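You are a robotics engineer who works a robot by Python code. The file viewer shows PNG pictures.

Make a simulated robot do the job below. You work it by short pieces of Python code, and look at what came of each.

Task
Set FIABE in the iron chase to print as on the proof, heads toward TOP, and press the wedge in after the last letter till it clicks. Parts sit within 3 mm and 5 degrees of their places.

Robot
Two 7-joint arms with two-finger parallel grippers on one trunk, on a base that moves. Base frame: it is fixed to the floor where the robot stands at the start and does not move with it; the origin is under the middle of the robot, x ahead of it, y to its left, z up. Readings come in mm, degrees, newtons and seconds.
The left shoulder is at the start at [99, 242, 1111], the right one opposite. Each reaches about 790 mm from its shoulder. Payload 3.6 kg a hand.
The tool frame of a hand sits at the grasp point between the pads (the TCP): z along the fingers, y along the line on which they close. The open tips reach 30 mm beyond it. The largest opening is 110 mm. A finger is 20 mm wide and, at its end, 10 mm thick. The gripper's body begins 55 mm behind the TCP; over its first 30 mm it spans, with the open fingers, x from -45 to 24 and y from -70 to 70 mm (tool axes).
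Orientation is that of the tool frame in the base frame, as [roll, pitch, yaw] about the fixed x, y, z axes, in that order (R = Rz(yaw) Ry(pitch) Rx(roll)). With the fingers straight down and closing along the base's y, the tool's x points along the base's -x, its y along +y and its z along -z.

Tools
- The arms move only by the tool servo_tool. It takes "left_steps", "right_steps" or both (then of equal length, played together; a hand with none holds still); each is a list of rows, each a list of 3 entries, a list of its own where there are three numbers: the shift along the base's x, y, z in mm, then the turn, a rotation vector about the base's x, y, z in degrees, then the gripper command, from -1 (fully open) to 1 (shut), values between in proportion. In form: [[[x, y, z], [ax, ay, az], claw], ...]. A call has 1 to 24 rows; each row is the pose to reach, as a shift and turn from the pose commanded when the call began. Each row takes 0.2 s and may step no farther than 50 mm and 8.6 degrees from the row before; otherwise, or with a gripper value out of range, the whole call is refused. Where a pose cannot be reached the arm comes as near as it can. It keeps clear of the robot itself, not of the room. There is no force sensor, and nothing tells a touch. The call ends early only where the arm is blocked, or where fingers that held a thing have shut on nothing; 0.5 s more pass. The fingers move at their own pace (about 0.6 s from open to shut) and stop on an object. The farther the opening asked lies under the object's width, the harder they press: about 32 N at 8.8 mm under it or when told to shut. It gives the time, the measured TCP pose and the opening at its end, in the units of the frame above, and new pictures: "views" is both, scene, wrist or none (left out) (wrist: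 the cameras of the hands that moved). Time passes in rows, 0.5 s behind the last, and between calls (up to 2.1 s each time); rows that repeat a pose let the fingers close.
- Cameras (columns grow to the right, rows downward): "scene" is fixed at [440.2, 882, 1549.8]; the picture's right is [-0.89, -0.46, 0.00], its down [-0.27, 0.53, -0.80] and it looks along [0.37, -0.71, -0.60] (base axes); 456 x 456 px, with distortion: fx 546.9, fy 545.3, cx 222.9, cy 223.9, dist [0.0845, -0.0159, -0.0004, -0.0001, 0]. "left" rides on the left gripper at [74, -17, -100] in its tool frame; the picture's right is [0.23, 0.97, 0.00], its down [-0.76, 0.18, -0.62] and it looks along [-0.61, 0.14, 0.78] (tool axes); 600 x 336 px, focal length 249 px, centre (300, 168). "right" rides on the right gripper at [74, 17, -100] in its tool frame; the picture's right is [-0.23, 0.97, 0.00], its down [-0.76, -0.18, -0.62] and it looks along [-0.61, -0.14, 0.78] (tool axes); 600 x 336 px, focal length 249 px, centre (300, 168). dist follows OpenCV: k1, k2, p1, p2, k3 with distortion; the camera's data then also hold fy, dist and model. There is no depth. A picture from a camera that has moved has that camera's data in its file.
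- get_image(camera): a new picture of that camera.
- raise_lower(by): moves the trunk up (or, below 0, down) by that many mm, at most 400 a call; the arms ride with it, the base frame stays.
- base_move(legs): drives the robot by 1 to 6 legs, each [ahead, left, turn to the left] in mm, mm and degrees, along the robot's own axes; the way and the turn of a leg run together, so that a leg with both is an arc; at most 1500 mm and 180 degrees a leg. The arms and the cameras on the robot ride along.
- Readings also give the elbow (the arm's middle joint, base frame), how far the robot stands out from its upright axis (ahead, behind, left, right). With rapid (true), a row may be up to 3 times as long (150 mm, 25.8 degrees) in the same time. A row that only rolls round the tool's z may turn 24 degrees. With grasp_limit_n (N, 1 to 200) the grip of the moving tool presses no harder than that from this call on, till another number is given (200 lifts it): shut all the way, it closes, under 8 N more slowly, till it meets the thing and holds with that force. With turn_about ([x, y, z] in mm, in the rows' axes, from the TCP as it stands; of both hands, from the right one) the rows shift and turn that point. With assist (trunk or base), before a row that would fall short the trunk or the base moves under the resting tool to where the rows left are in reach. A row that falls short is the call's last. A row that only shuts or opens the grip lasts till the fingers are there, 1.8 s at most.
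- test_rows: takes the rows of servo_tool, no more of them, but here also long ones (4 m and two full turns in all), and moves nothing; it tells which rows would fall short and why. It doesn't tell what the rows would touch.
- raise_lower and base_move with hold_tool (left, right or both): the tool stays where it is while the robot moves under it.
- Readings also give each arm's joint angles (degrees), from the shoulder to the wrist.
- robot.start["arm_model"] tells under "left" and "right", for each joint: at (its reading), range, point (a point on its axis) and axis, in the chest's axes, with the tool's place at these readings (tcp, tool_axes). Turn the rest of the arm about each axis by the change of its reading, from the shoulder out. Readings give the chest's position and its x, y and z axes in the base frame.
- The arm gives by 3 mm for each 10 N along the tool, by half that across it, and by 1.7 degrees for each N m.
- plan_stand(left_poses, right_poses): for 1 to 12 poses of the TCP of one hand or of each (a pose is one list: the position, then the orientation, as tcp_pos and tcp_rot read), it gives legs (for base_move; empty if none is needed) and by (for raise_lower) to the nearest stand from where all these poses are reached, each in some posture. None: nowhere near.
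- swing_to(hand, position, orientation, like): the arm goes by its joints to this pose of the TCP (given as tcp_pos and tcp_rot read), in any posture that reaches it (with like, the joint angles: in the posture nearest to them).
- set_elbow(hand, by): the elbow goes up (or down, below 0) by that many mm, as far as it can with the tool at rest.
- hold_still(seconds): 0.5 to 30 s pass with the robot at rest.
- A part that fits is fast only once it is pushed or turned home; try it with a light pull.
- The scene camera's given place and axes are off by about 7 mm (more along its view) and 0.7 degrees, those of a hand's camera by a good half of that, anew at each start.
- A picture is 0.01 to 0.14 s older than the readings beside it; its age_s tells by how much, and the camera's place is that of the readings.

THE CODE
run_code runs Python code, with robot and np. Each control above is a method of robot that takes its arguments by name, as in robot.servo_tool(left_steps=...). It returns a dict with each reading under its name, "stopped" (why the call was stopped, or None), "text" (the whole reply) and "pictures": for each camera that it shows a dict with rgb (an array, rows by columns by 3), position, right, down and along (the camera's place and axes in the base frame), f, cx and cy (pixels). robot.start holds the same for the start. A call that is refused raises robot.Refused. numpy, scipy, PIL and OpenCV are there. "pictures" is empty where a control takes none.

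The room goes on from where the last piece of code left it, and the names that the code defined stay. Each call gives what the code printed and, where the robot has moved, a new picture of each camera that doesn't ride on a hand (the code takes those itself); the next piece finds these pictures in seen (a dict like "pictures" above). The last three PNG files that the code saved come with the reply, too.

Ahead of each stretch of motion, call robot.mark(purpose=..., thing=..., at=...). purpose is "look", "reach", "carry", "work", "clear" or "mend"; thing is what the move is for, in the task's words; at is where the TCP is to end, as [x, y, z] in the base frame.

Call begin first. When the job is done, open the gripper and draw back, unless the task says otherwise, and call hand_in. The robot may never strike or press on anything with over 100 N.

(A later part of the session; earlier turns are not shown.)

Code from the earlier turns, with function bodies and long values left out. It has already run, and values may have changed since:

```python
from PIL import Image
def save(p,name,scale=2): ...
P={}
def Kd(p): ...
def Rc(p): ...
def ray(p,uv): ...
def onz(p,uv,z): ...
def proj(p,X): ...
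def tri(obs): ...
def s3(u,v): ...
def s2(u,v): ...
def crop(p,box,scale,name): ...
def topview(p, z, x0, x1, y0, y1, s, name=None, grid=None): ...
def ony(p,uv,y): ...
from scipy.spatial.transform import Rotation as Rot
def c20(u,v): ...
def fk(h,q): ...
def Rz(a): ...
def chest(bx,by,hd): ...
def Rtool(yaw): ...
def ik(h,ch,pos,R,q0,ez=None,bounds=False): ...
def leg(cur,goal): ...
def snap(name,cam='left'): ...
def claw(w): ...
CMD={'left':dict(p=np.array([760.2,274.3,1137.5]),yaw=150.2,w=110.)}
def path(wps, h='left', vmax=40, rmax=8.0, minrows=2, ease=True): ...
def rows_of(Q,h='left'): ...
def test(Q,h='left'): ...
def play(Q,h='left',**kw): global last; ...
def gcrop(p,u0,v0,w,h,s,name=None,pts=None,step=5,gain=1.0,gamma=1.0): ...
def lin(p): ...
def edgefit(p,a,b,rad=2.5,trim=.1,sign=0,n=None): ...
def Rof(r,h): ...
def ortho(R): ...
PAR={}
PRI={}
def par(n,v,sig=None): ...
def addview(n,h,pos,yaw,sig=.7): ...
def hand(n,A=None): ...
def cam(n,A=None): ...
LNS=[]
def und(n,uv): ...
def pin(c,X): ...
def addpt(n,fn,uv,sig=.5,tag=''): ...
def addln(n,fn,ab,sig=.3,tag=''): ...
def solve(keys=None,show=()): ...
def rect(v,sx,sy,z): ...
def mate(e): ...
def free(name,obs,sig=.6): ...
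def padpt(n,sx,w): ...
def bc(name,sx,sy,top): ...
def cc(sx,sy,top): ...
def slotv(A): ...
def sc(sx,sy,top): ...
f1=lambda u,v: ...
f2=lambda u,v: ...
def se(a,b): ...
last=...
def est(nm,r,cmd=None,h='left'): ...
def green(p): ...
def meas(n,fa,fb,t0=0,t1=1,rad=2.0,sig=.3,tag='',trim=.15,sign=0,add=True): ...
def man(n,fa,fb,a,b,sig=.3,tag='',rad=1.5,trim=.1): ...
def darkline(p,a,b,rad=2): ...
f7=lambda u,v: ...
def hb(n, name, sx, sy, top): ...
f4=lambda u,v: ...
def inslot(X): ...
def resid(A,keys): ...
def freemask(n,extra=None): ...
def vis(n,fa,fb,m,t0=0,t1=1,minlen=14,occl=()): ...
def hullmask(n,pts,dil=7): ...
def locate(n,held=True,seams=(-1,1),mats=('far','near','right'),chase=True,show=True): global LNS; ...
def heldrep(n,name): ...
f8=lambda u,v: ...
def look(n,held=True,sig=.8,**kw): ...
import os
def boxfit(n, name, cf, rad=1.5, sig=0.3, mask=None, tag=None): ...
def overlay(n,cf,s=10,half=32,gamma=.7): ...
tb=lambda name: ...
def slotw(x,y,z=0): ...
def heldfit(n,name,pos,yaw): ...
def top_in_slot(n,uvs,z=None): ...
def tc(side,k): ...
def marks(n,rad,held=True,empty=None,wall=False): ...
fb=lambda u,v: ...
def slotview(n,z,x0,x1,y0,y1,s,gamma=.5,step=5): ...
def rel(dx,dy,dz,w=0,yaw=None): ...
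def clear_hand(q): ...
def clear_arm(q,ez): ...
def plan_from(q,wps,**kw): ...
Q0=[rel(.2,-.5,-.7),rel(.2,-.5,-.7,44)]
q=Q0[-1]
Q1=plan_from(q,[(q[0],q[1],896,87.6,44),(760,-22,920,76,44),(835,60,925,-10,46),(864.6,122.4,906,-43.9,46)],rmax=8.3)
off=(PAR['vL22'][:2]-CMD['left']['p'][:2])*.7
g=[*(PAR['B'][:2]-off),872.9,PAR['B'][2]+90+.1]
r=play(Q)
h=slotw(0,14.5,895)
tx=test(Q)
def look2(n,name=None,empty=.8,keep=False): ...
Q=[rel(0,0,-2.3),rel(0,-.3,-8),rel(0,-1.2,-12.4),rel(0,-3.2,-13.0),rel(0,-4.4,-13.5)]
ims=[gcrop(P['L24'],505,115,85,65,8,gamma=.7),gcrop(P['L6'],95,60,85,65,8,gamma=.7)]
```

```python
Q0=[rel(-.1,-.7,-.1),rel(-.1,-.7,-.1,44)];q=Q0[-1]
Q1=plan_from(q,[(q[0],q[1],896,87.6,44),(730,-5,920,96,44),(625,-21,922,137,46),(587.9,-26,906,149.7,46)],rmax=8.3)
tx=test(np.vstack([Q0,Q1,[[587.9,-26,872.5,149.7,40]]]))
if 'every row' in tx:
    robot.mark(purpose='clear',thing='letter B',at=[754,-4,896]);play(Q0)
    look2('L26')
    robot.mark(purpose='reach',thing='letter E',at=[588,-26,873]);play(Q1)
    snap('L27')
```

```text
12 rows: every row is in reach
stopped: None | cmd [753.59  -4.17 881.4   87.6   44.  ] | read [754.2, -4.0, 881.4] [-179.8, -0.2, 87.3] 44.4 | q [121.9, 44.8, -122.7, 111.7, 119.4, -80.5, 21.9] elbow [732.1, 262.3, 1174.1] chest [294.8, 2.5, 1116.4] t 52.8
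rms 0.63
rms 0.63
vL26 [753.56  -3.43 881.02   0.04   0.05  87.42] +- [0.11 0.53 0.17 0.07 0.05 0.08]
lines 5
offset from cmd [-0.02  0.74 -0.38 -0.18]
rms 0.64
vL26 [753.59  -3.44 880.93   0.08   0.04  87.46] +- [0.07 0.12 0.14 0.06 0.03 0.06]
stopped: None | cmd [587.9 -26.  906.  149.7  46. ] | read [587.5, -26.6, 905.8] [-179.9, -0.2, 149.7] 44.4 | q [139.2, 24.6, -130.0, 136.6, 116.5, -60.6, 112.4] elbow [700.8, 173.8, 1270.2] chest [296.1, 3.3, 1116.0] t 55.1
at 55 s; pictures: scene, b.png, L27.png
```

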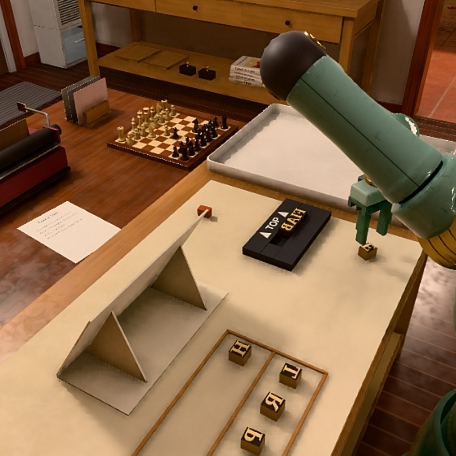

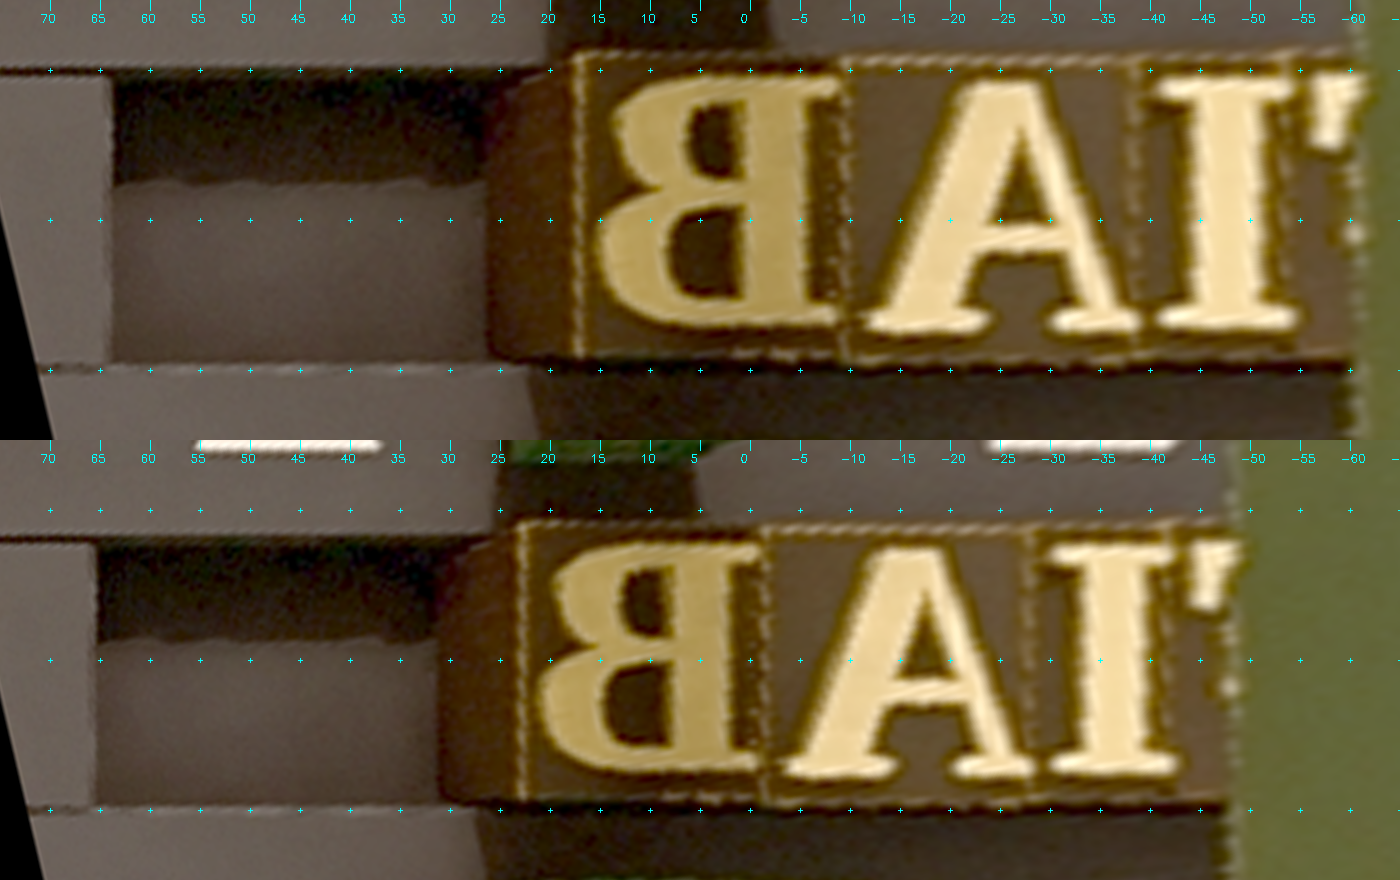

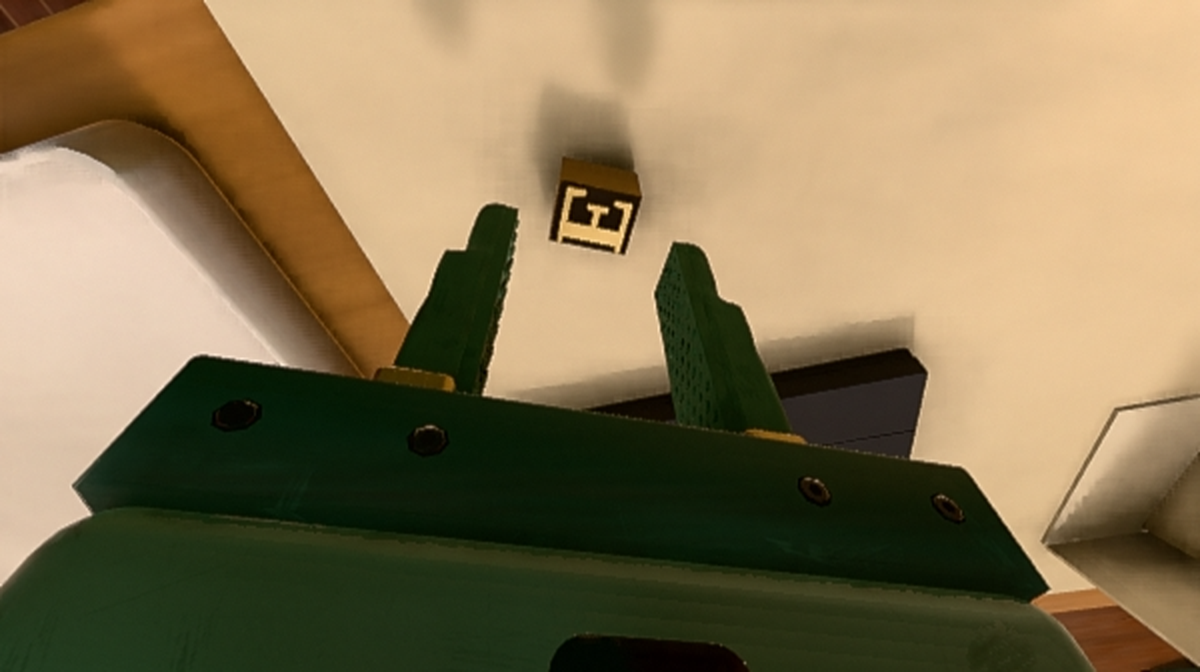

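```python
addview('L27','left',[587.8,-26.2,905.8],149.7,.5);locate('L27',held=False,seams=(),mats=('right',))
for rad in (2.5,1.3):
    print(boxfit('L27','E',tb('E'),rad,.3));solve(['E','vL27'],show=['E','vL27'] if rad<2 else [])
off=(PAR['vL27'][:2]-CMD['left']['p'][:2])*.7
yw=PAR['E'][2]+90;gp=PAR['E'][:2]+1.0*Rtool(yw)[:2,0]
g=[*(gp-off),872.9,yw+.1];print(g)
assert abs(g[0]-587.9)<2.5 and abs(g[1]+26)<2.5
Q=np.vstack([path([(*g,38)],vmax=22),[[*g,0]]]);test(Q);r=play(Q)
snap('L28');os.remove('L28.png');Image.fromarray(heldfit('L28','E',[*gp,872.7],g[3]-.1)).save('a.png')
h=slotw(0.1,39,895)
Q=path([(g[0]+1,g[1],897,g[3]-2,0),(630,-8,920,133,0),(735,29,920,96,0),(h[0]-2,h[1]+2,908,88.5,0),(*h,87.6,0)],rmax=8.3)
tx=test(Q);print(Q)
if r['stopped'] is None and 26<r['left_gripper_width']<28.5 and 'every row' in tx:
    robot.mark(purpose='carry',thing='letter E',at=[float(v) for v in slotw(0,35.3,881).round()])
    play(Q);look2('L29','E',keep=True,empty=.9)
```

```text
rms 0.66
rms 0.66
vL27 [586.18 -26.5  905.37  -0.03   0.11 149.83] +- [0.35 0.23 0.25 0.07 0.07 0.08]
lines 4
5
rms 0.67
5
rms 0.67
E [587.77 -25.88  59.89  22.09] +- [0.08 0.07 0.32 0.15]
vL27 [586.88 -26.66 905.39  -0.03   0.1  149.84] +- [0.18 0.14 0.24 0.07 0.07 0.08]
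[np.float64(587.6231767145146), np.float64(-24.914972477755537), 872.9, np.float64(149.98640465274747)]
4 rows: every row is in reach
stopped: None | cmd [587.62 -24.91 872.9  149.99   0.  ] | read [586.9, -24.1, 872.2] [-179.9, -0.4, 150.1] 27.0 | q [132.7, 23.8, -131.6, 135.8, 107.8, -59.9, 117.0] elbow [712.4, 166.4, 1244.3] chest [295.1, 2.4, 1115.4] t 56.5
rms 0.69
rms 0.68
hE [-0.51  0.02 43.52  0.35  0.22] +- [0.25 0.13 0.38 0.22 0.26]
E [587.79 -25.89  59.9   22.23] +- [0.07 0.06 0.31 0.12]
10 rows: every row is in reach
[[588.12 -24.91 890.91 148.81   0.  ]
 [603.46 -18.98 912.64 141.78   0.  ]
 [626.26  -9.46 919.79 134.3    0.  ]
 [647.57  -0.67 920.   126.82   0.  ]
 [669.37   9.21 920.   119.35   0.  ]
 [691.2   18.58 920.   111.87   0.  ]
 [712.49  25.73 920.   104.39   0.  ]
 [732.64  28.96 920.    96.91   0.  ]
 [750.97  27.89 911.61  89.44   0.  ]
 [755.13  25.39 895.    87.6    0.  ]]
stopped: None | cmd [755.13  25.39 895.    87.6    0.  ] | read [754.2, 27.3, 893.1] [180.0, -0.4, 87.6] 27.0 | q [123.7, 51.5, -121.6, 115.9, 120.2, -85.1, 22.0] elbow [725.0, 298.2, 1173.1] chest [295.1, 2.5, 1115.5] t 59.0
rms 0.7
rms 0.69
vL29 [755.07  27.69 893.76   0.13  -0.09  87.54] +- [0.08 0.14 0.17 0.07 0.04 0.07]
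lines 7
offset from cmd [-0.07  2.3  -1.24 -0.06]
rms 0.69
vL29 [755.06  27.66 893.8    0.14  -0.09  87.54] +- [0.08 0.13 0.16 0.07 0.04 0.07]
held corners in slot
 [[ 13.84  51.93   2.98]
 [-13.74  52.03   2.94]
 [ 13.76  29.7    2.84]
 [-13.82  29.8    2.79]] centre [ 0.01 40.86  2.89]
at 59 s; pictures: scene, a.png, L29.png, b.png
```

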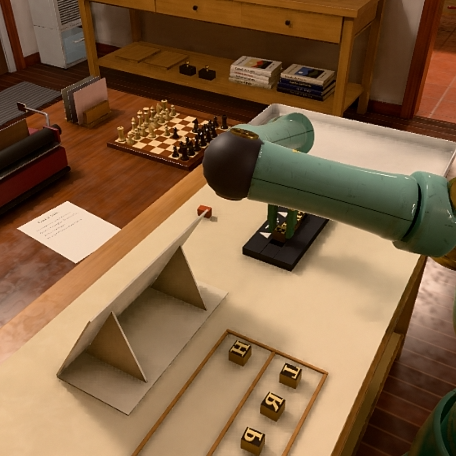

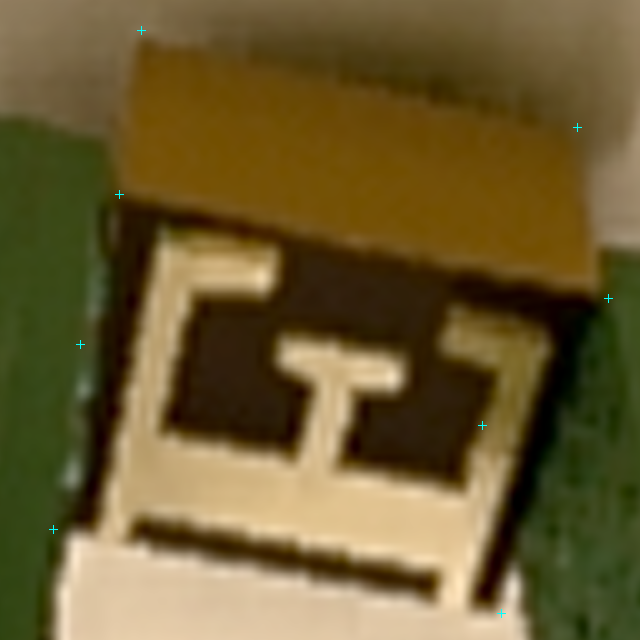

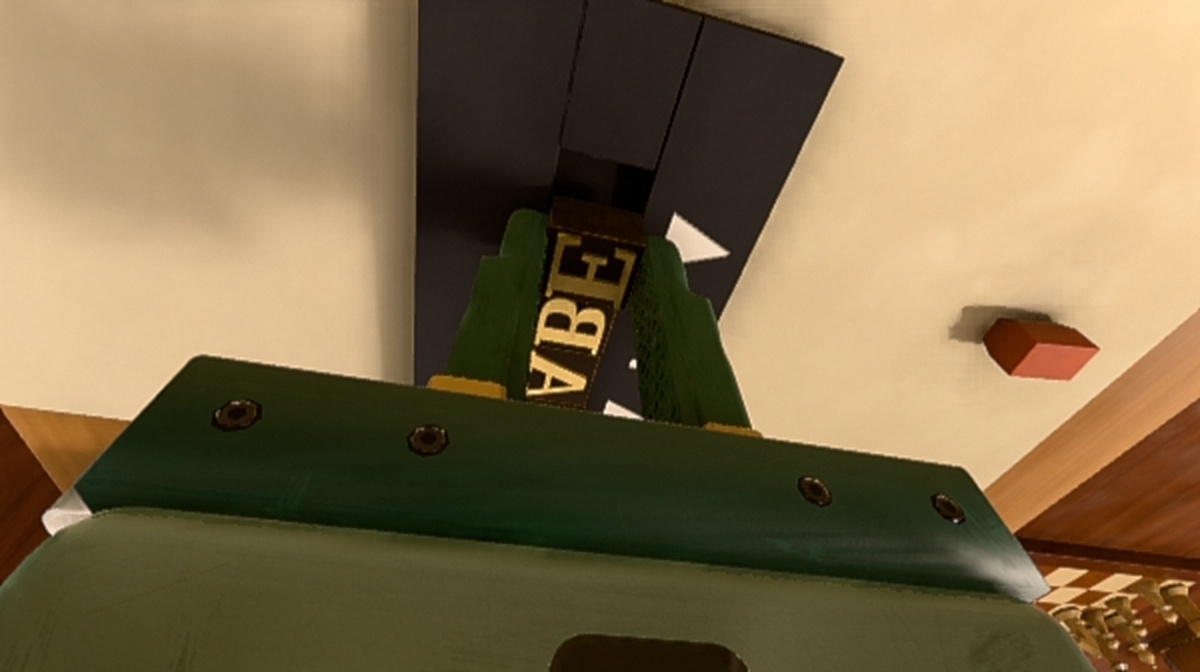

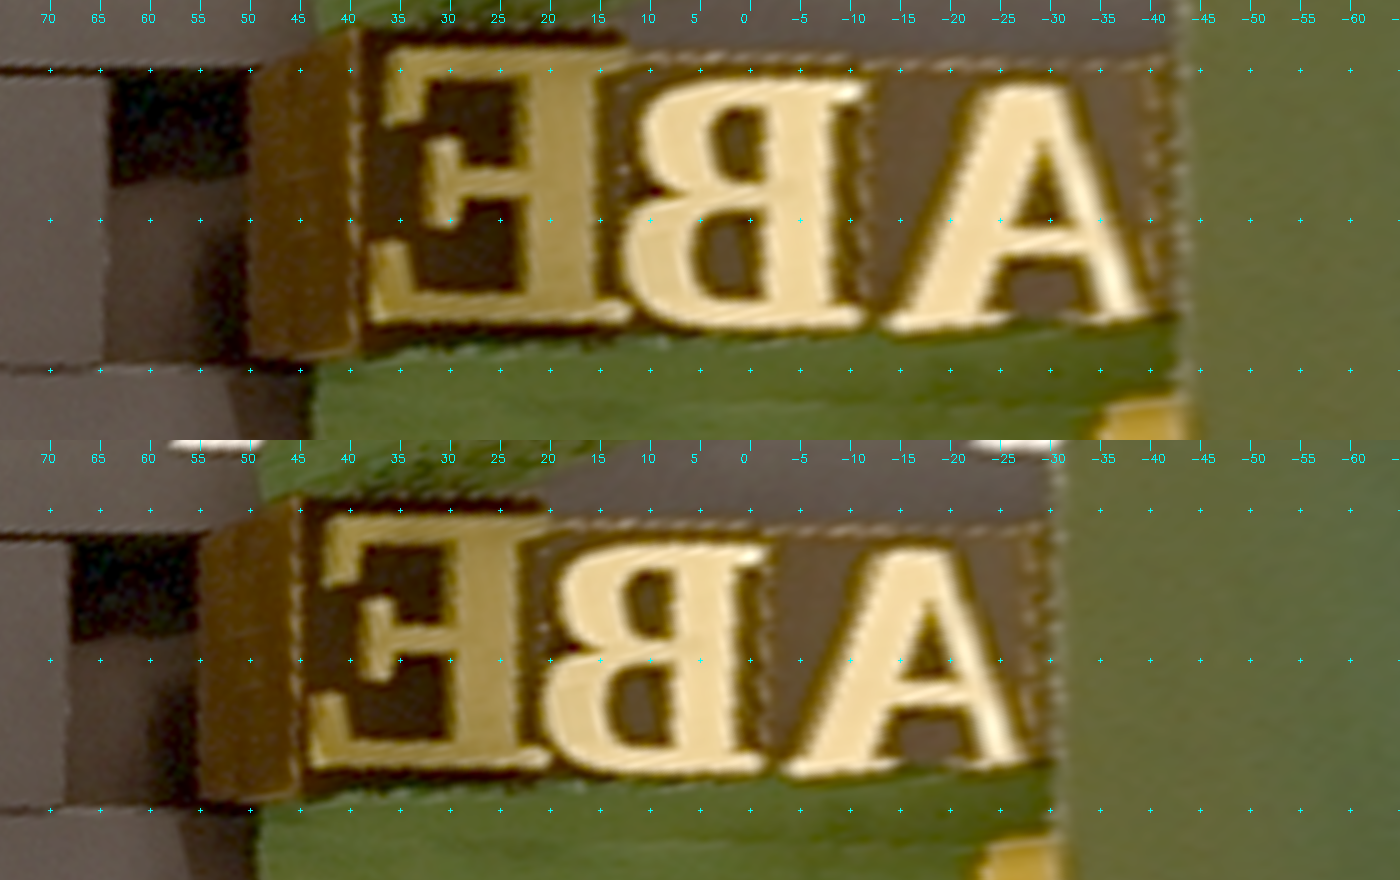

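```python
look2('L30',None,empty=.9);c=heldrep('L30','E').mean(0)
dx=.25-c[0];dy=33.6-c[1];dz=-10.1-c[2];print(dx,dy,dz)
assert abs(dx)<1.5 and -9<dy<-2
Q=[rel(dx,0,1-c[2]),rel(dx,dy*.1,-4.5-c[2]),rel(dx,dy*.35,dz+1),rel(dx,dy*.75,dz+.4),rel(dx,dy,dz+.1)]
play(Q);look2('L31','E',empty=.9)
```

```text
rms 0.69
rms 0.69
vL30 [755.07  27.69 893.75   0.13  -0.09  87.55] +- [0.08 0.14 0.17 0.07 0.04 0.07]
lines 7
offset from cmd [-0.06  2.3  -1.25 -0.05]
rms 0.69
vL30 [755.06  27.66 893.79   0.14  -0.09  87.54] +- [0.08 0.12 0.16 0.07 0.04 0.07]
held corners in slot
 [[ 13.85  51.92   2.97]
 [-13.73  52.02   2.93]
 [ 13.77  29.7    2.83]
 [-13.81  29.8    2.79]] centre [ 0.02 40.86  2.88]
0.2339681987631681 -7.260300375231665 -12.981259901331361
stopped: None | cmd [755.04  18.13 882.12  87.6    0.  ] | read [754.7, 19.5, 881.9] [179.9, -0.6, 87.7] 27.0 | q [121.6, 49.7, -121.5, 114.6, 118.5, -83.6, 22.4] elbow [726.6, 288.4, 1169.4] chest [296.1, 4.4, 1115.9] t 60.3
rms 0.69
rms 0.69
vL31 [754.64  20.59 881.81   0.12  -0.12  87.59] +- [0.08 0.14 0.16 0.07 0.03 0.07]
lines 7
offset from cmd [-0.4   2.46 -0.31 -0.01]
rms 0.69
vL31 [754.62  20.57 881.85   0.13  -0.12  87.59] +- [0.08 0.12 0.15 0.06 0.03 0.07]
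held corners in slot
 [[ 13.74  44.82  -8.96]
 [-13.84  44.9   -9.02]
 [ 13.68  22.6   -9.1 ]
 [-13.9   22.67  -9.16]] centre [-0.08 33.75 -9.06]
at 60 s; pictures: scene, b.png
```

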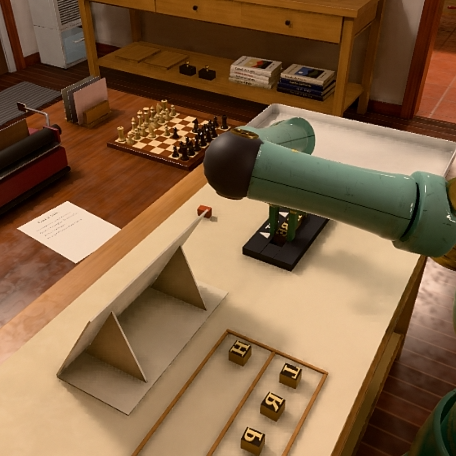

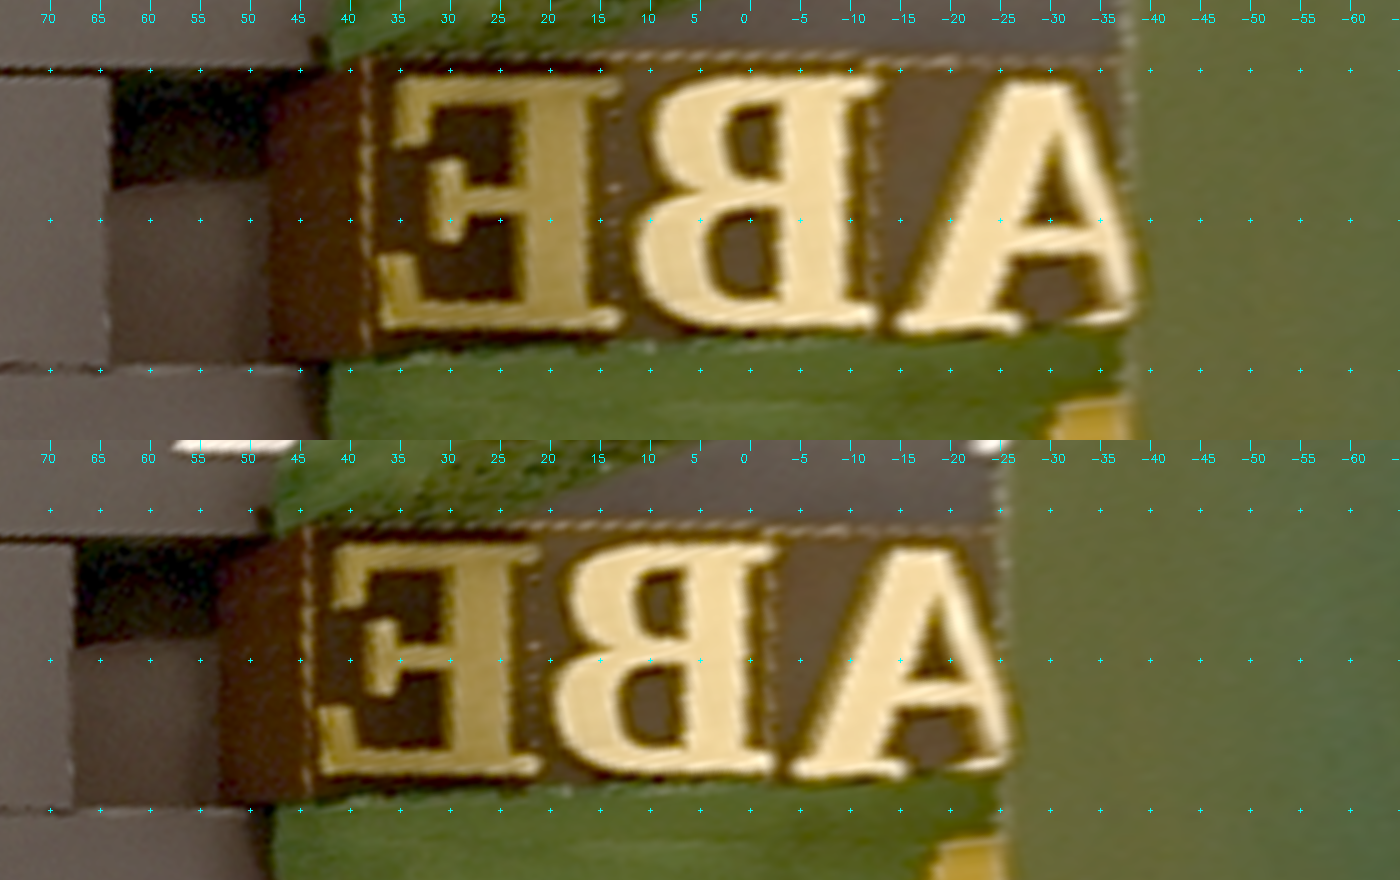

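```python
par('W',[947,4,4,27.5,17.5,22,12,10],5) # x,y,yaw,len,width,height,bottom width,taper height
def wc(sx,sy,lv):
    def f(A):
        v=A['W'];return rect([*v[:4],v[6] if lv==0 else v[4]],sx,sy,A['zt'][0]+[0,v[7],v[5]][lv])
    return f
for n,(u0,v0,ox,oy),obs in [('L24',(505,115,0,0),[((-1,1,2),(338,212)),((1,1,2),(611,242)),((1,-1,2),(464,397)),((-1,-1,2),(203,368)),((-1,1,1),(235,140)),((1,1,1),(492,168)),((-1,-1,1),(110,296)),((-1,1,0),(148,127)),((-1,-1,0),(76,226))]),
 ('L6',(95,60,680,0),[((1,-1,2),(806,142)),((-1,-1,2),(1002,158)),((-1,1,2),(1031,273)),((1,1,2),(846,257))]),
 ('L7',(0,115,680,520),[((-1,-1,2),(944,755)),((-1,1,2),(1043,906)),((1,1,2),(728,881)),((-1,-1,0),(1125,671)),((-1,1,0),(1180,765))]),
 ('L19',(515,88,0,520),[((-1,1,2),(468,730)),((-1,-1,2),(313,909)),((1,-1,2),(583,939)),((-1,1,0),(248,655)),((-1,-1,0),(158,770))])]:
    for k,(u,v) in obs: addpt(n,wc(*k),(u0+(u-ox)/8,v0+(v-oy)/8),.4,'W')
solve(['W'],show=['W'])
yw=PAR['W'][2]+90;gp=PAR['W'][:2]+3*Rtool(yw)[:2,0]
Q0=[rel(0.1,0.2,-1.1),rel(0.1,0.2,-1.1,44)];q=Q0[-1]
Q1=plan_from(q,[(q[0],q[1],896,87.6,44),(785,17,921,88.5,44),(910,8,922,yw-1,46),(*gp,906,yw,46)],rmax=8.3)
tx=test(np.vstack([Q0,Q1,[[*gp,872.5,yw,40],[gp[0]+3,gp[1],870,yw,40]]]));print(np.min([clear_hand(q) for q in Q1],0))
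for ez in (1060,1100,1140): print(clear_arm([*gp,873,yw],ez))
```

```text
rms 0.7
W [948.04   5.01   3.85  27.16  17.63  20.71  11.48   8.41] +- [0.12 0.07 0.28 0.18 0.16 0.14 0.3  0.22]
11 rows: every row is in reach
[162. 210. 146.  88. 177.]
(array([  90.,   36.,  -74.,   58.,  113., -112.,    1.]), array([ 742.,  211., 1060.]), np.float64(78.0))
(array([101.,  37., -97.,  58., 124., -99.,  -5.]), array([ 746.,  212., 1100.]), np.float64(101.0))
(array([ 112.,   33., -121.,   58.,  136.,  -86.,  -12.]), array([ 745.,  200., 1140.]), np.float64(130.0))
at 60 s; pictures: scene
```

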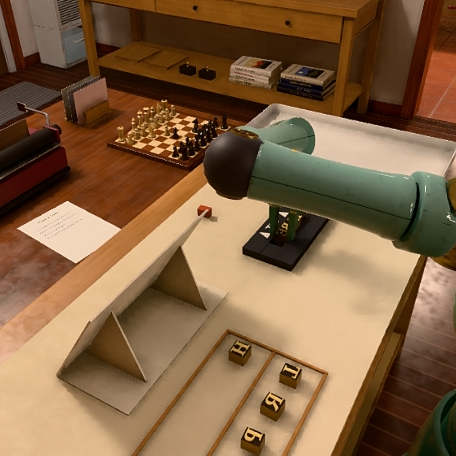

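```python
robot.mark(purpose='clear',thing='letter E',at=[755,20,896]);play(Q0)
look2('L32',empty=.9)
robot.mark(purpose='reach',thing='wedge',at=[948,8,872]);play(Q1)
snap('L33');P['S33']=None
print(P['L33']['position'])
```

```text
stopped: None | cmd [755.14  18.32 881.02  87.6   44.  ] | read [754.8, 18.1, 880.3] [-179.8, -0.3, 87.6] 44.3 | q [121.4, 49.9, -121.3, 114.5, 118.4, -83.3, 22.0] elbow [728.3, 290.0, 1167.2] chest [295.4, 3.1, 1115.9] t 61.0
rms 0.7
rms 0.7
vL32 [754.64  18.68 881.42  -0.01  -0.    87.62] +- [0.1  0.56 0.17 0.07 0.04 0.08]
lines 6
offset from cmd [-0.5   0.35  0.4   0.02]
rms 0.7
vL32 [754.67  19.07 881.47  -0.02   0.01  87.65] +- [0.07 0.14 0.15 0.06 0.03 0.07]
stopped: None | cmd [947.84   8.   906.    93.85  46.  ] | read [948.7, 7.8, 904.1] [-180.0, 0.0, 93.8] 44.3 | q [112.7, 35.5, -114.9, 59.2, 135.0, -93.4, -8.2] elbow [746.0, 209.0, 1147.2] chest [295.4, 3.2, 1115.8] t 63.0
[ 925.8   81.  1004.9]
at 63 s; pictures: scene, b.png, L33.png
```

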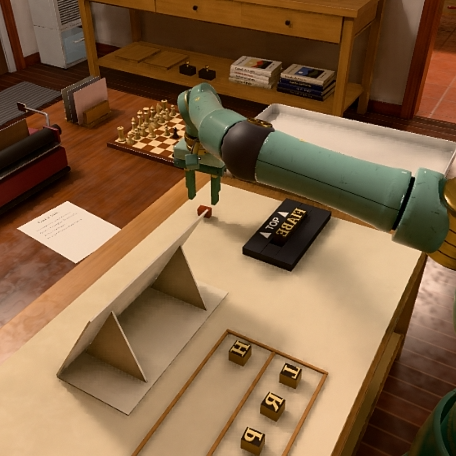

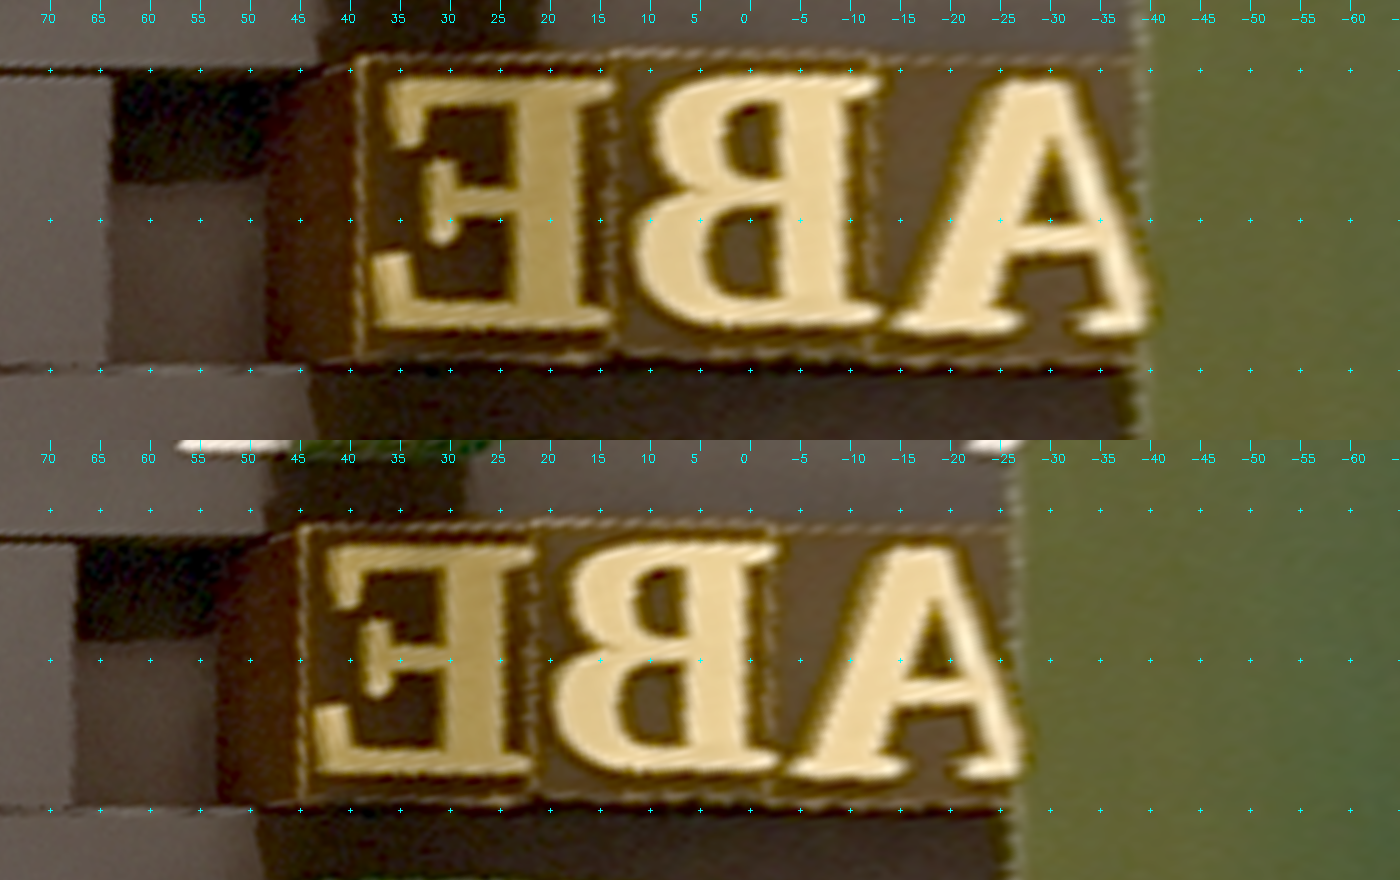

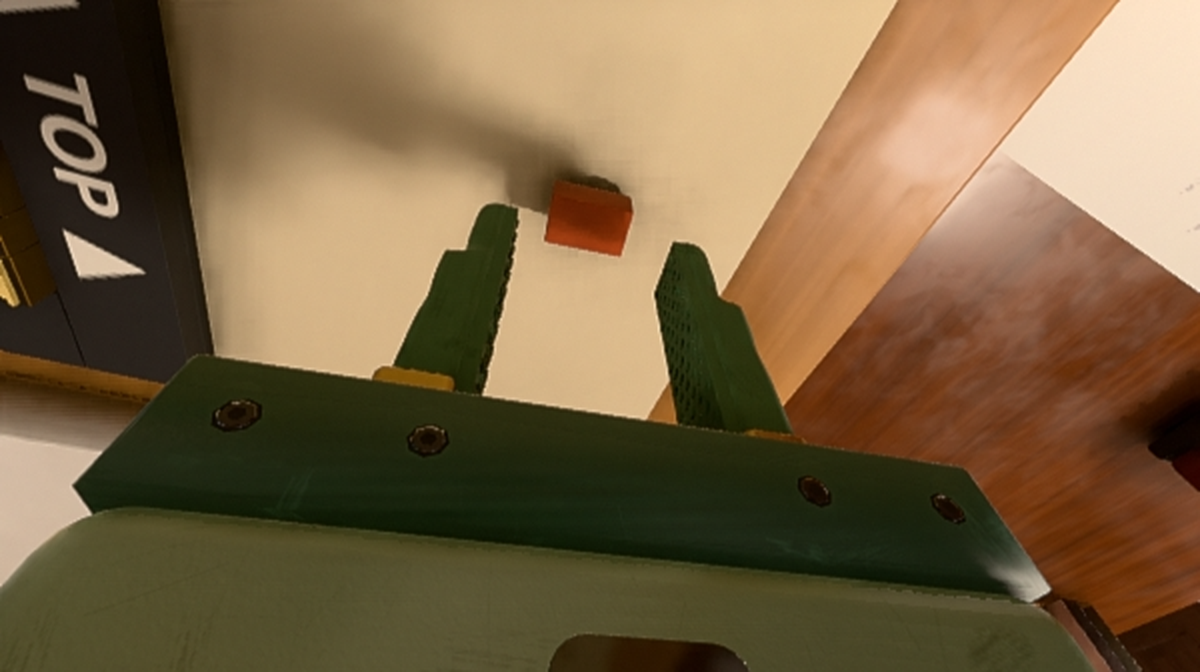

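```python
addview('L33','left',[948.2,8.2,905.2],93.85,.6);locate('L33',held=False,seams=(),mats=('far',));marks('L33',1.5,held=False)
for rad in (2.5,1.2):
    LNS[:]=[l for l in LNS if l[4]!='W33']
    for a,b in [((1,-1,2),(-1,-1,2)),((1,1,2),(1,-1,2)),((-1,1,2),(-1,-1,2)),((1,1,1),(-1,1,1))]: meas('L33',wc(*a),wc(*b),rad=rad,tag='W33')
    solve(['W','vL33'],show=['W','vL33'] if rad<2 else [])
off=(PAR['vL33'][:3]-CMD['left']['p'])*.7
yw=PAR['W'][2]+90;gp=PAR['W'][:2]+3*Rtool(yw)[:2,0]
g=[*(gp-off[:2]),872.0-off[2],yw+.05];print(g)
assert abs(g[0]-947.8)<2.5 and abs(g[1]-8)<2.5
Q=np.vstack([path([(*g,38)],vmax=22),[[*g,0]]]);test(Q);r=play(Q)
snap('L34');addview('L34','left',[*gp,872.0],yw,.6);locate('L34',seams=(),mats=('far',));marks('L34',1.5);solve(['vL34'],show=['vL34'])
os.remove('L34.png')
gcrop(P['L34'],260,88,75,75,12,'a.png',gamma=.7,pts=pin(cam('L34'),[wc(a,b,l)(PAR) for a in(1,-1) for b in (1,-1) for l in(1,2)]))
```

```text
rms 0.7
rms 0.7
vL33 [948.06   8.54 904.73   0.02  -0.02  93.81] +- [0.2  0.44 0.19 0.07 0.07 0.07]
lines 3
rms 0.71
rms 0.71
W [948.1    4.99   3.8   27.4   17.78  20.72  11.53   8.28] +- [0.11 0.07 0.25 0.14 0.14 0.13 0.3  0.21]
vL33 [948.04   8.66 904.9    0.     0.03  93.76] +- [0.15 0.19 0.19 0.07 0.06 0.07]
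[np.float64(947.763959932907), np.float64(7.522834098281212), np.float64(872.7728344671835), np.float64(93.85456377993431)]
4 rows: every row is in reach
stopped: None | cmd [947.76   7.52 872.77  93.85   0.  ] | read [949.0, 7.3, 872.9] [-179.9, -0.1, 93.8] 26.9 | q [108.7, 34.9, -114.3, 57.9, 132.2, -89.9, -9.9] elbow [744.2, 206.3, 1128.6] chest [295.6, 3.1, 1115.7] t 64.5
rms 0.71
rms 0.71
vL34 [948.39   8.27 871.63   0.04  -0.04  93.8 ] +- [0.18 0.44 0.15 0.06 0.07 0.07]
lines 3
rms 0.71
vL34 [948.35   7.97 871.65   0.05  -0.05  93.8 ] +- [0.17 0.37 0.15 0.06 0.07 0.07]
at 65 s; pictures: scene, a.png
```

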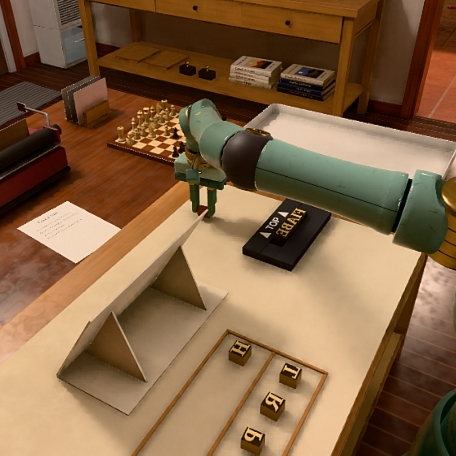

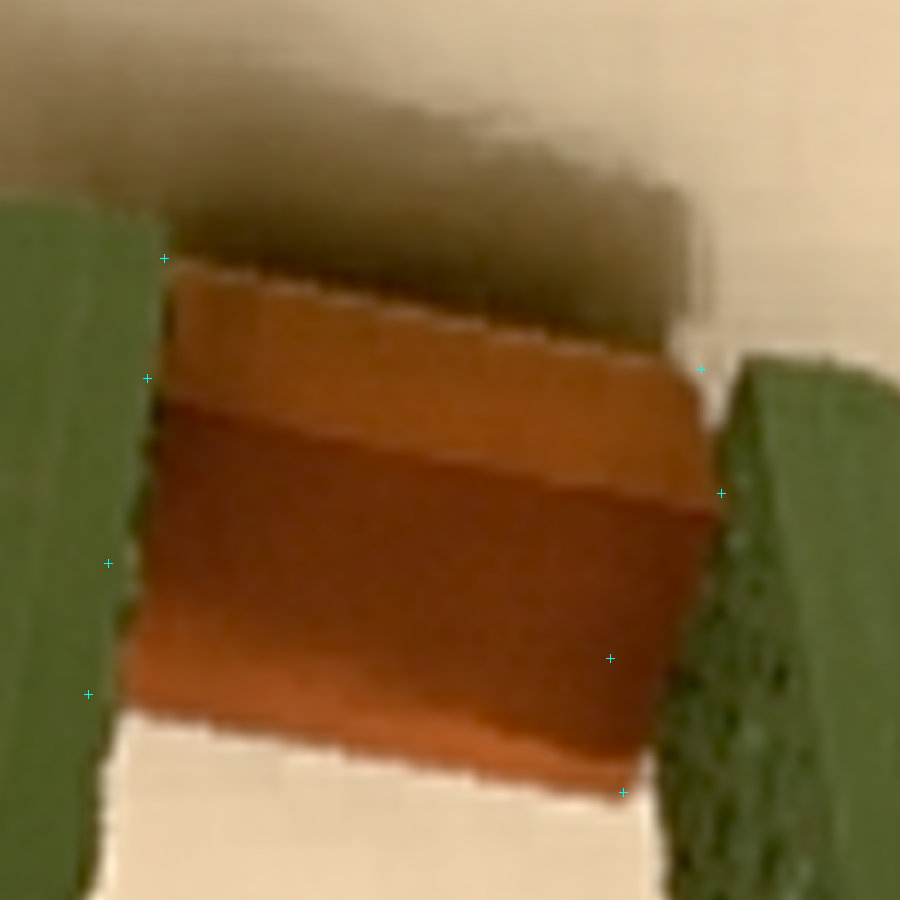

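```python
par('hW',[-3.6,.08,42.8,.3,0],[1.5,.15,.4,.25,.3])
def hw(n,sx,sy,lv,key='hW'):
    def f(A):
        t,R=hand(n,A);v=A[key];W=A['W'];Rb=Rot.from_euler('yz',[v[4],v[3]],degrees=True).as_matrix()
        return t+R@(v[:3]+Rb@np.array([sx*(W[6] if lv==0 else W[4])/2,sy*W[3]/2,-[0,W[7],W[5]][lv]]))
    return f
for rad in (2.2,1.2):
    LNS[:]=[l for l in LNS if l[4]!='hW']
    for a,b in [((1,-1,2),(1,1,2)),((-1,-.7,2),(-1,1,2)),((1,-1,1),(1,1,1))]: meas('L34',hw('L34',*a),hw('L34',*b),rad=rad,tag='hW')
    solve(['hW'],show=['hW'])
def wrep(n):
    X=np.array([inslot(hw(n,sx,sy,1)(PAR)) for sx in(1,-1) for sy in(1,-1)]);c=inslot(hw(n,0,0,0)(PAR));print('shoulders\n',X,'foot centre',c);return c
h=slotw(0.2,57-PAR['hW'][0],896);c=CMD['left']
Q=path([(c['p'][0]-1,c['p'][1],897,c['yaw'],0),(910,17,921,92.5,0),(785,48,921,88.5,0),(h[0]+2,h[1]+1,910,87.7,0),(*h,87.6,0)],rmax=8.3,vmax=36)
tx=test(Q);print(Q)
if 'every row' in tx:
    robot.mark(purpose='carry',thing='wedge',at=[float(v) for v in h.round()])
    play(Q);look2('L35',None,keep=True,empty=None);wrep('L35')
```

```text
rms 0.72
hW [-3.77  0.08 42.78  0.28  0.18] +- [0.28 0.15 0.38 0.24 0.29]
rms 0.72
hW [-3.74  0.08 42.76  0.28  0.19] +- [0.28 0.15 0.38 0.24 0.29]
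8 rows: every row is in reach
[[947.28   7.52 890.26  93.85   0.  ]
 [927.7   12.38 915.95  93.15   0.  ]
 [894.72  21.3  921.    91.98   0.  ]
 [861.38  31.97 921.    90.88   0.  ]
 [827.79  41.79 921.    89.82   0.  ]
 [793.34  47.67 921.    88.76   0.  ]
 [760.15  48.1  912.59  87.77   0.  ]
 [756.22  47.1  896.    87.6    0.  ]]
stopped: None | cmd [756.22  47.1  896.    87.6    0.  ] | read [756.8, 47.9, 896.2] [180.0, -0.2, 87.5] 26.9 | q [125.2, 55.7, -122.5, 118.0, 120.0, -86.2, 20.4] elbow [716.3, 319.9, 1170.2] chest [295.6, 3.2, 1115.6] t 66.6
rms 0.72
rms 0.72
vL35 [756.26  48.51 896.23   0.04  -0.06  87.54] +- [0.08 0.14 0.18 0.07 0.04 0.07]
lines 7
offset from cmd [ 0.04  1.4   0.23 -0.06]
rms 0.72
vL35 [756.26  48.51 896.23   0.04  -0.06  87.54] +- [0.08 0.14 0.18 0.07 0.04 0.07]
shoulders
 [[ 14.02  67.26  14.41]
 [-13.38  67.32  14.38]
 [ 13.98  49.48  14.33]
 [-13.42  49.54  14.31]] foot centre [ 0.31 58.43  6.08]
at 67 s; pictures: scene, L35.png, b.png
```

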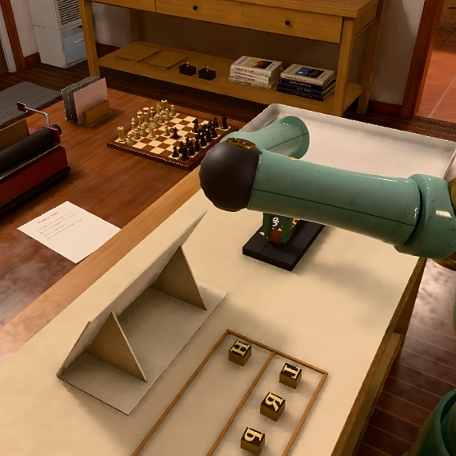

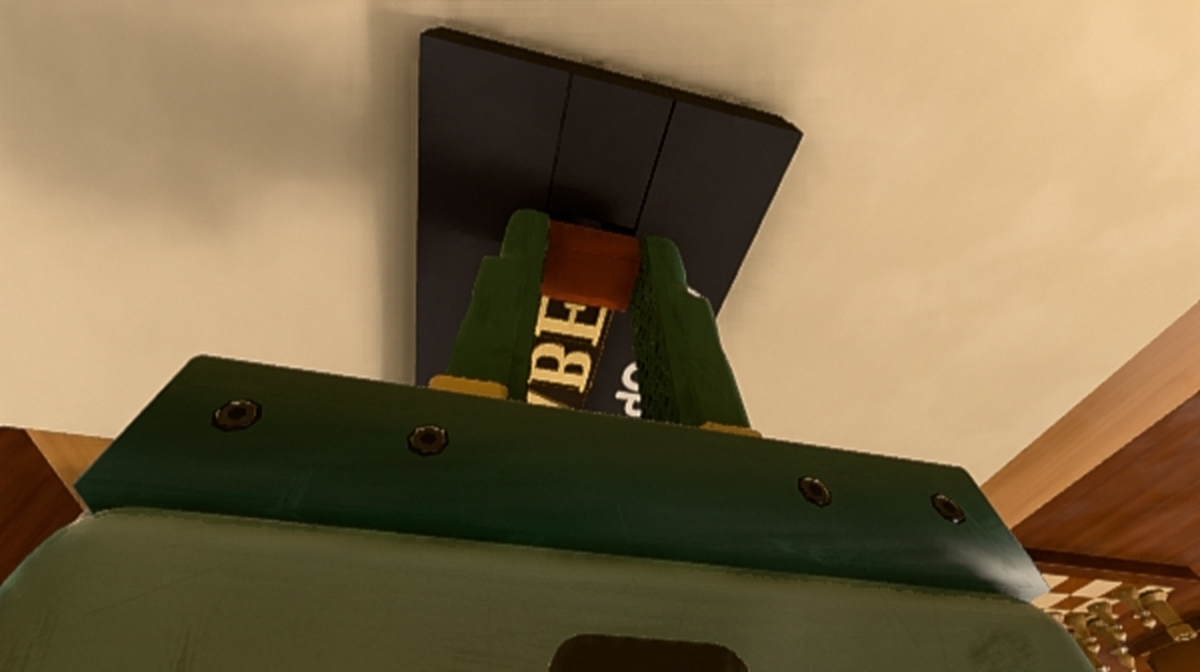

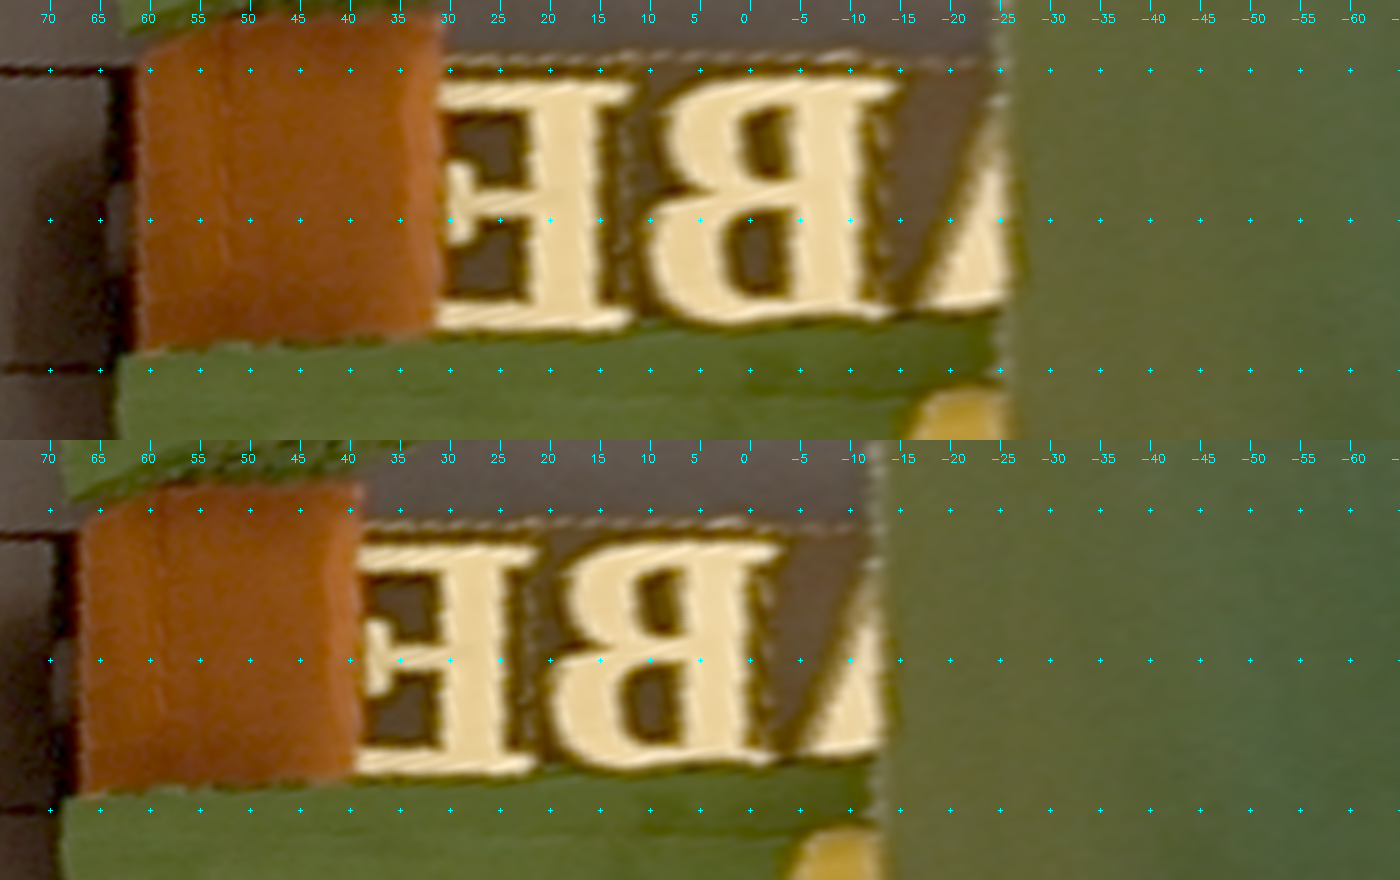

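```python
robot.mark(purpose='work',thing='wedge',at=[756,45,879])
Q=[rel(-.1,-3,-2),rel(-.1,-3.6,-6.5),rel(-.1,-3.7,-11),rel(-.1,-3.7,-15),rel(-.1,-3.7,-18)]
play(Q)
def look3(n,z=None):
    r=last;p=snap(n);os.remove(n+'.png');pos=est(n,r);addview(n,'left',pos,r['left_tcp_rot'][2],1.0);PRI['v'+n][1][3:]=.4
    locate(n,seams=(1,),show=False);locate(n,seams=(1,));print('offset from cmd',PAR['v'+n][:3]-CMD['left']['p']);wrep(n)
    k='hW'+n
    pts=pin(cam(n),[hw(n,a,b,l)(PAR) for a in(1,-1) for b in(1,-1) for l in(2,)])
    return gcrop(P[n],255,85,85,100,8,gamma=.6,pts=pts)
i35=gcrop(P['L35'],255,85,85,100,8,gamma=.6,pts=pin(cam('L35'),[hw('L35',a,b,2)(PAR) for a in(1,-1) for b in(1,-1)]))
Image.fromarray(np.hstack([i35,look3('L36')])).save('a.png')
```

```text
stopped: None | cmd [755.95  43.41 878.    87.6    0.  ] | read [756.6, 44.2, 880.7] [-179.9, -0.2, 87.5] 26.9 | q [122.4, 54.7, -122.5, 117.1, 117.3, -84.0, 20.2] elbow [716.3, 313.2, 1161.1] chest [295.0, 3.6, 1115.8] t 67.9
rms 0.71
rms 0.71
lines 7
rms 0.71
rms 0.71
vL36 [755.85  45.32 880.01   0.01  -0.01  87.52] +- [0.07 0.13 0.18 0.1  0.04 0.08]
lines 7
offset from cmd [-0.1   1.91  2.01]
shoulders
 [[ 13.73  64.03  -1.82]
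 [-13.67  64.1   -1.83]
 [ 13.69  46.25  -1.88]
 [-13.71  46.32  -1.89]] foot centre [  0.01  55.2  -10.14]
at 68 s; pictures: scene, a.png
```

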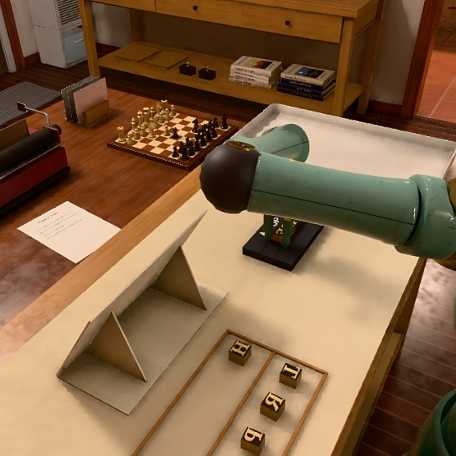

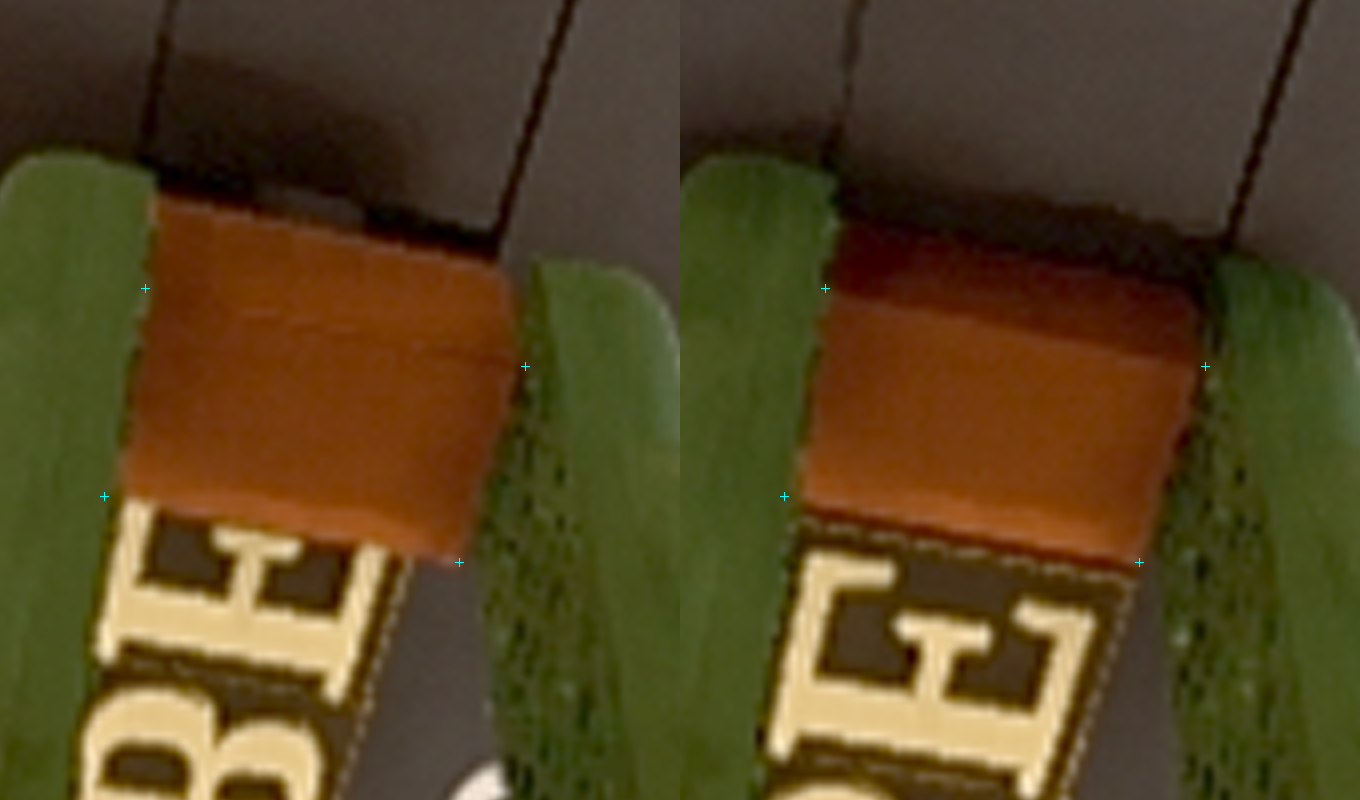

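```python
Q=[rel(0,0,-2.5),rel(0,0,-4.5),rel(0,0,-6)]
play(Q)
Image.fromarray(look3('L37')).save('a.png')
```

```text
stopped: None | cmd [755.95  43.41 872.    87.6    0.  ] | read [756.5, 44.2, 880.7] [179.9, -0.2, 87.5] 26.9 | q [122.2, 54.7, -122.4, 117.0, 117.0, -83.9, 20.2] elbow [716.3, 313.2, 1161.1] chest [294.3, 4.2, 1115.6] t 68.6
rms 0.71
rms 0.71
lines 7
rms 0.71
rms 0.71
vL37 [755.75  45.37 879.99  -0.01  -0.13  87.52] +- [0.08 0.13 0.18 0.11 0.04 0.08]
lines 7
offset from cmd [-0.2   1.96  7.99]
shoulders
 [[ 13.71  64.07  -1.81]
 [-13.7   64.14  -1.88]
 [ 13.66  46.29  -1.87]
 [-13.74  46.36  -1.93]] foot centre [  0.    55.24 -10.15]
at 69 s; pictures: scene, a.png
```

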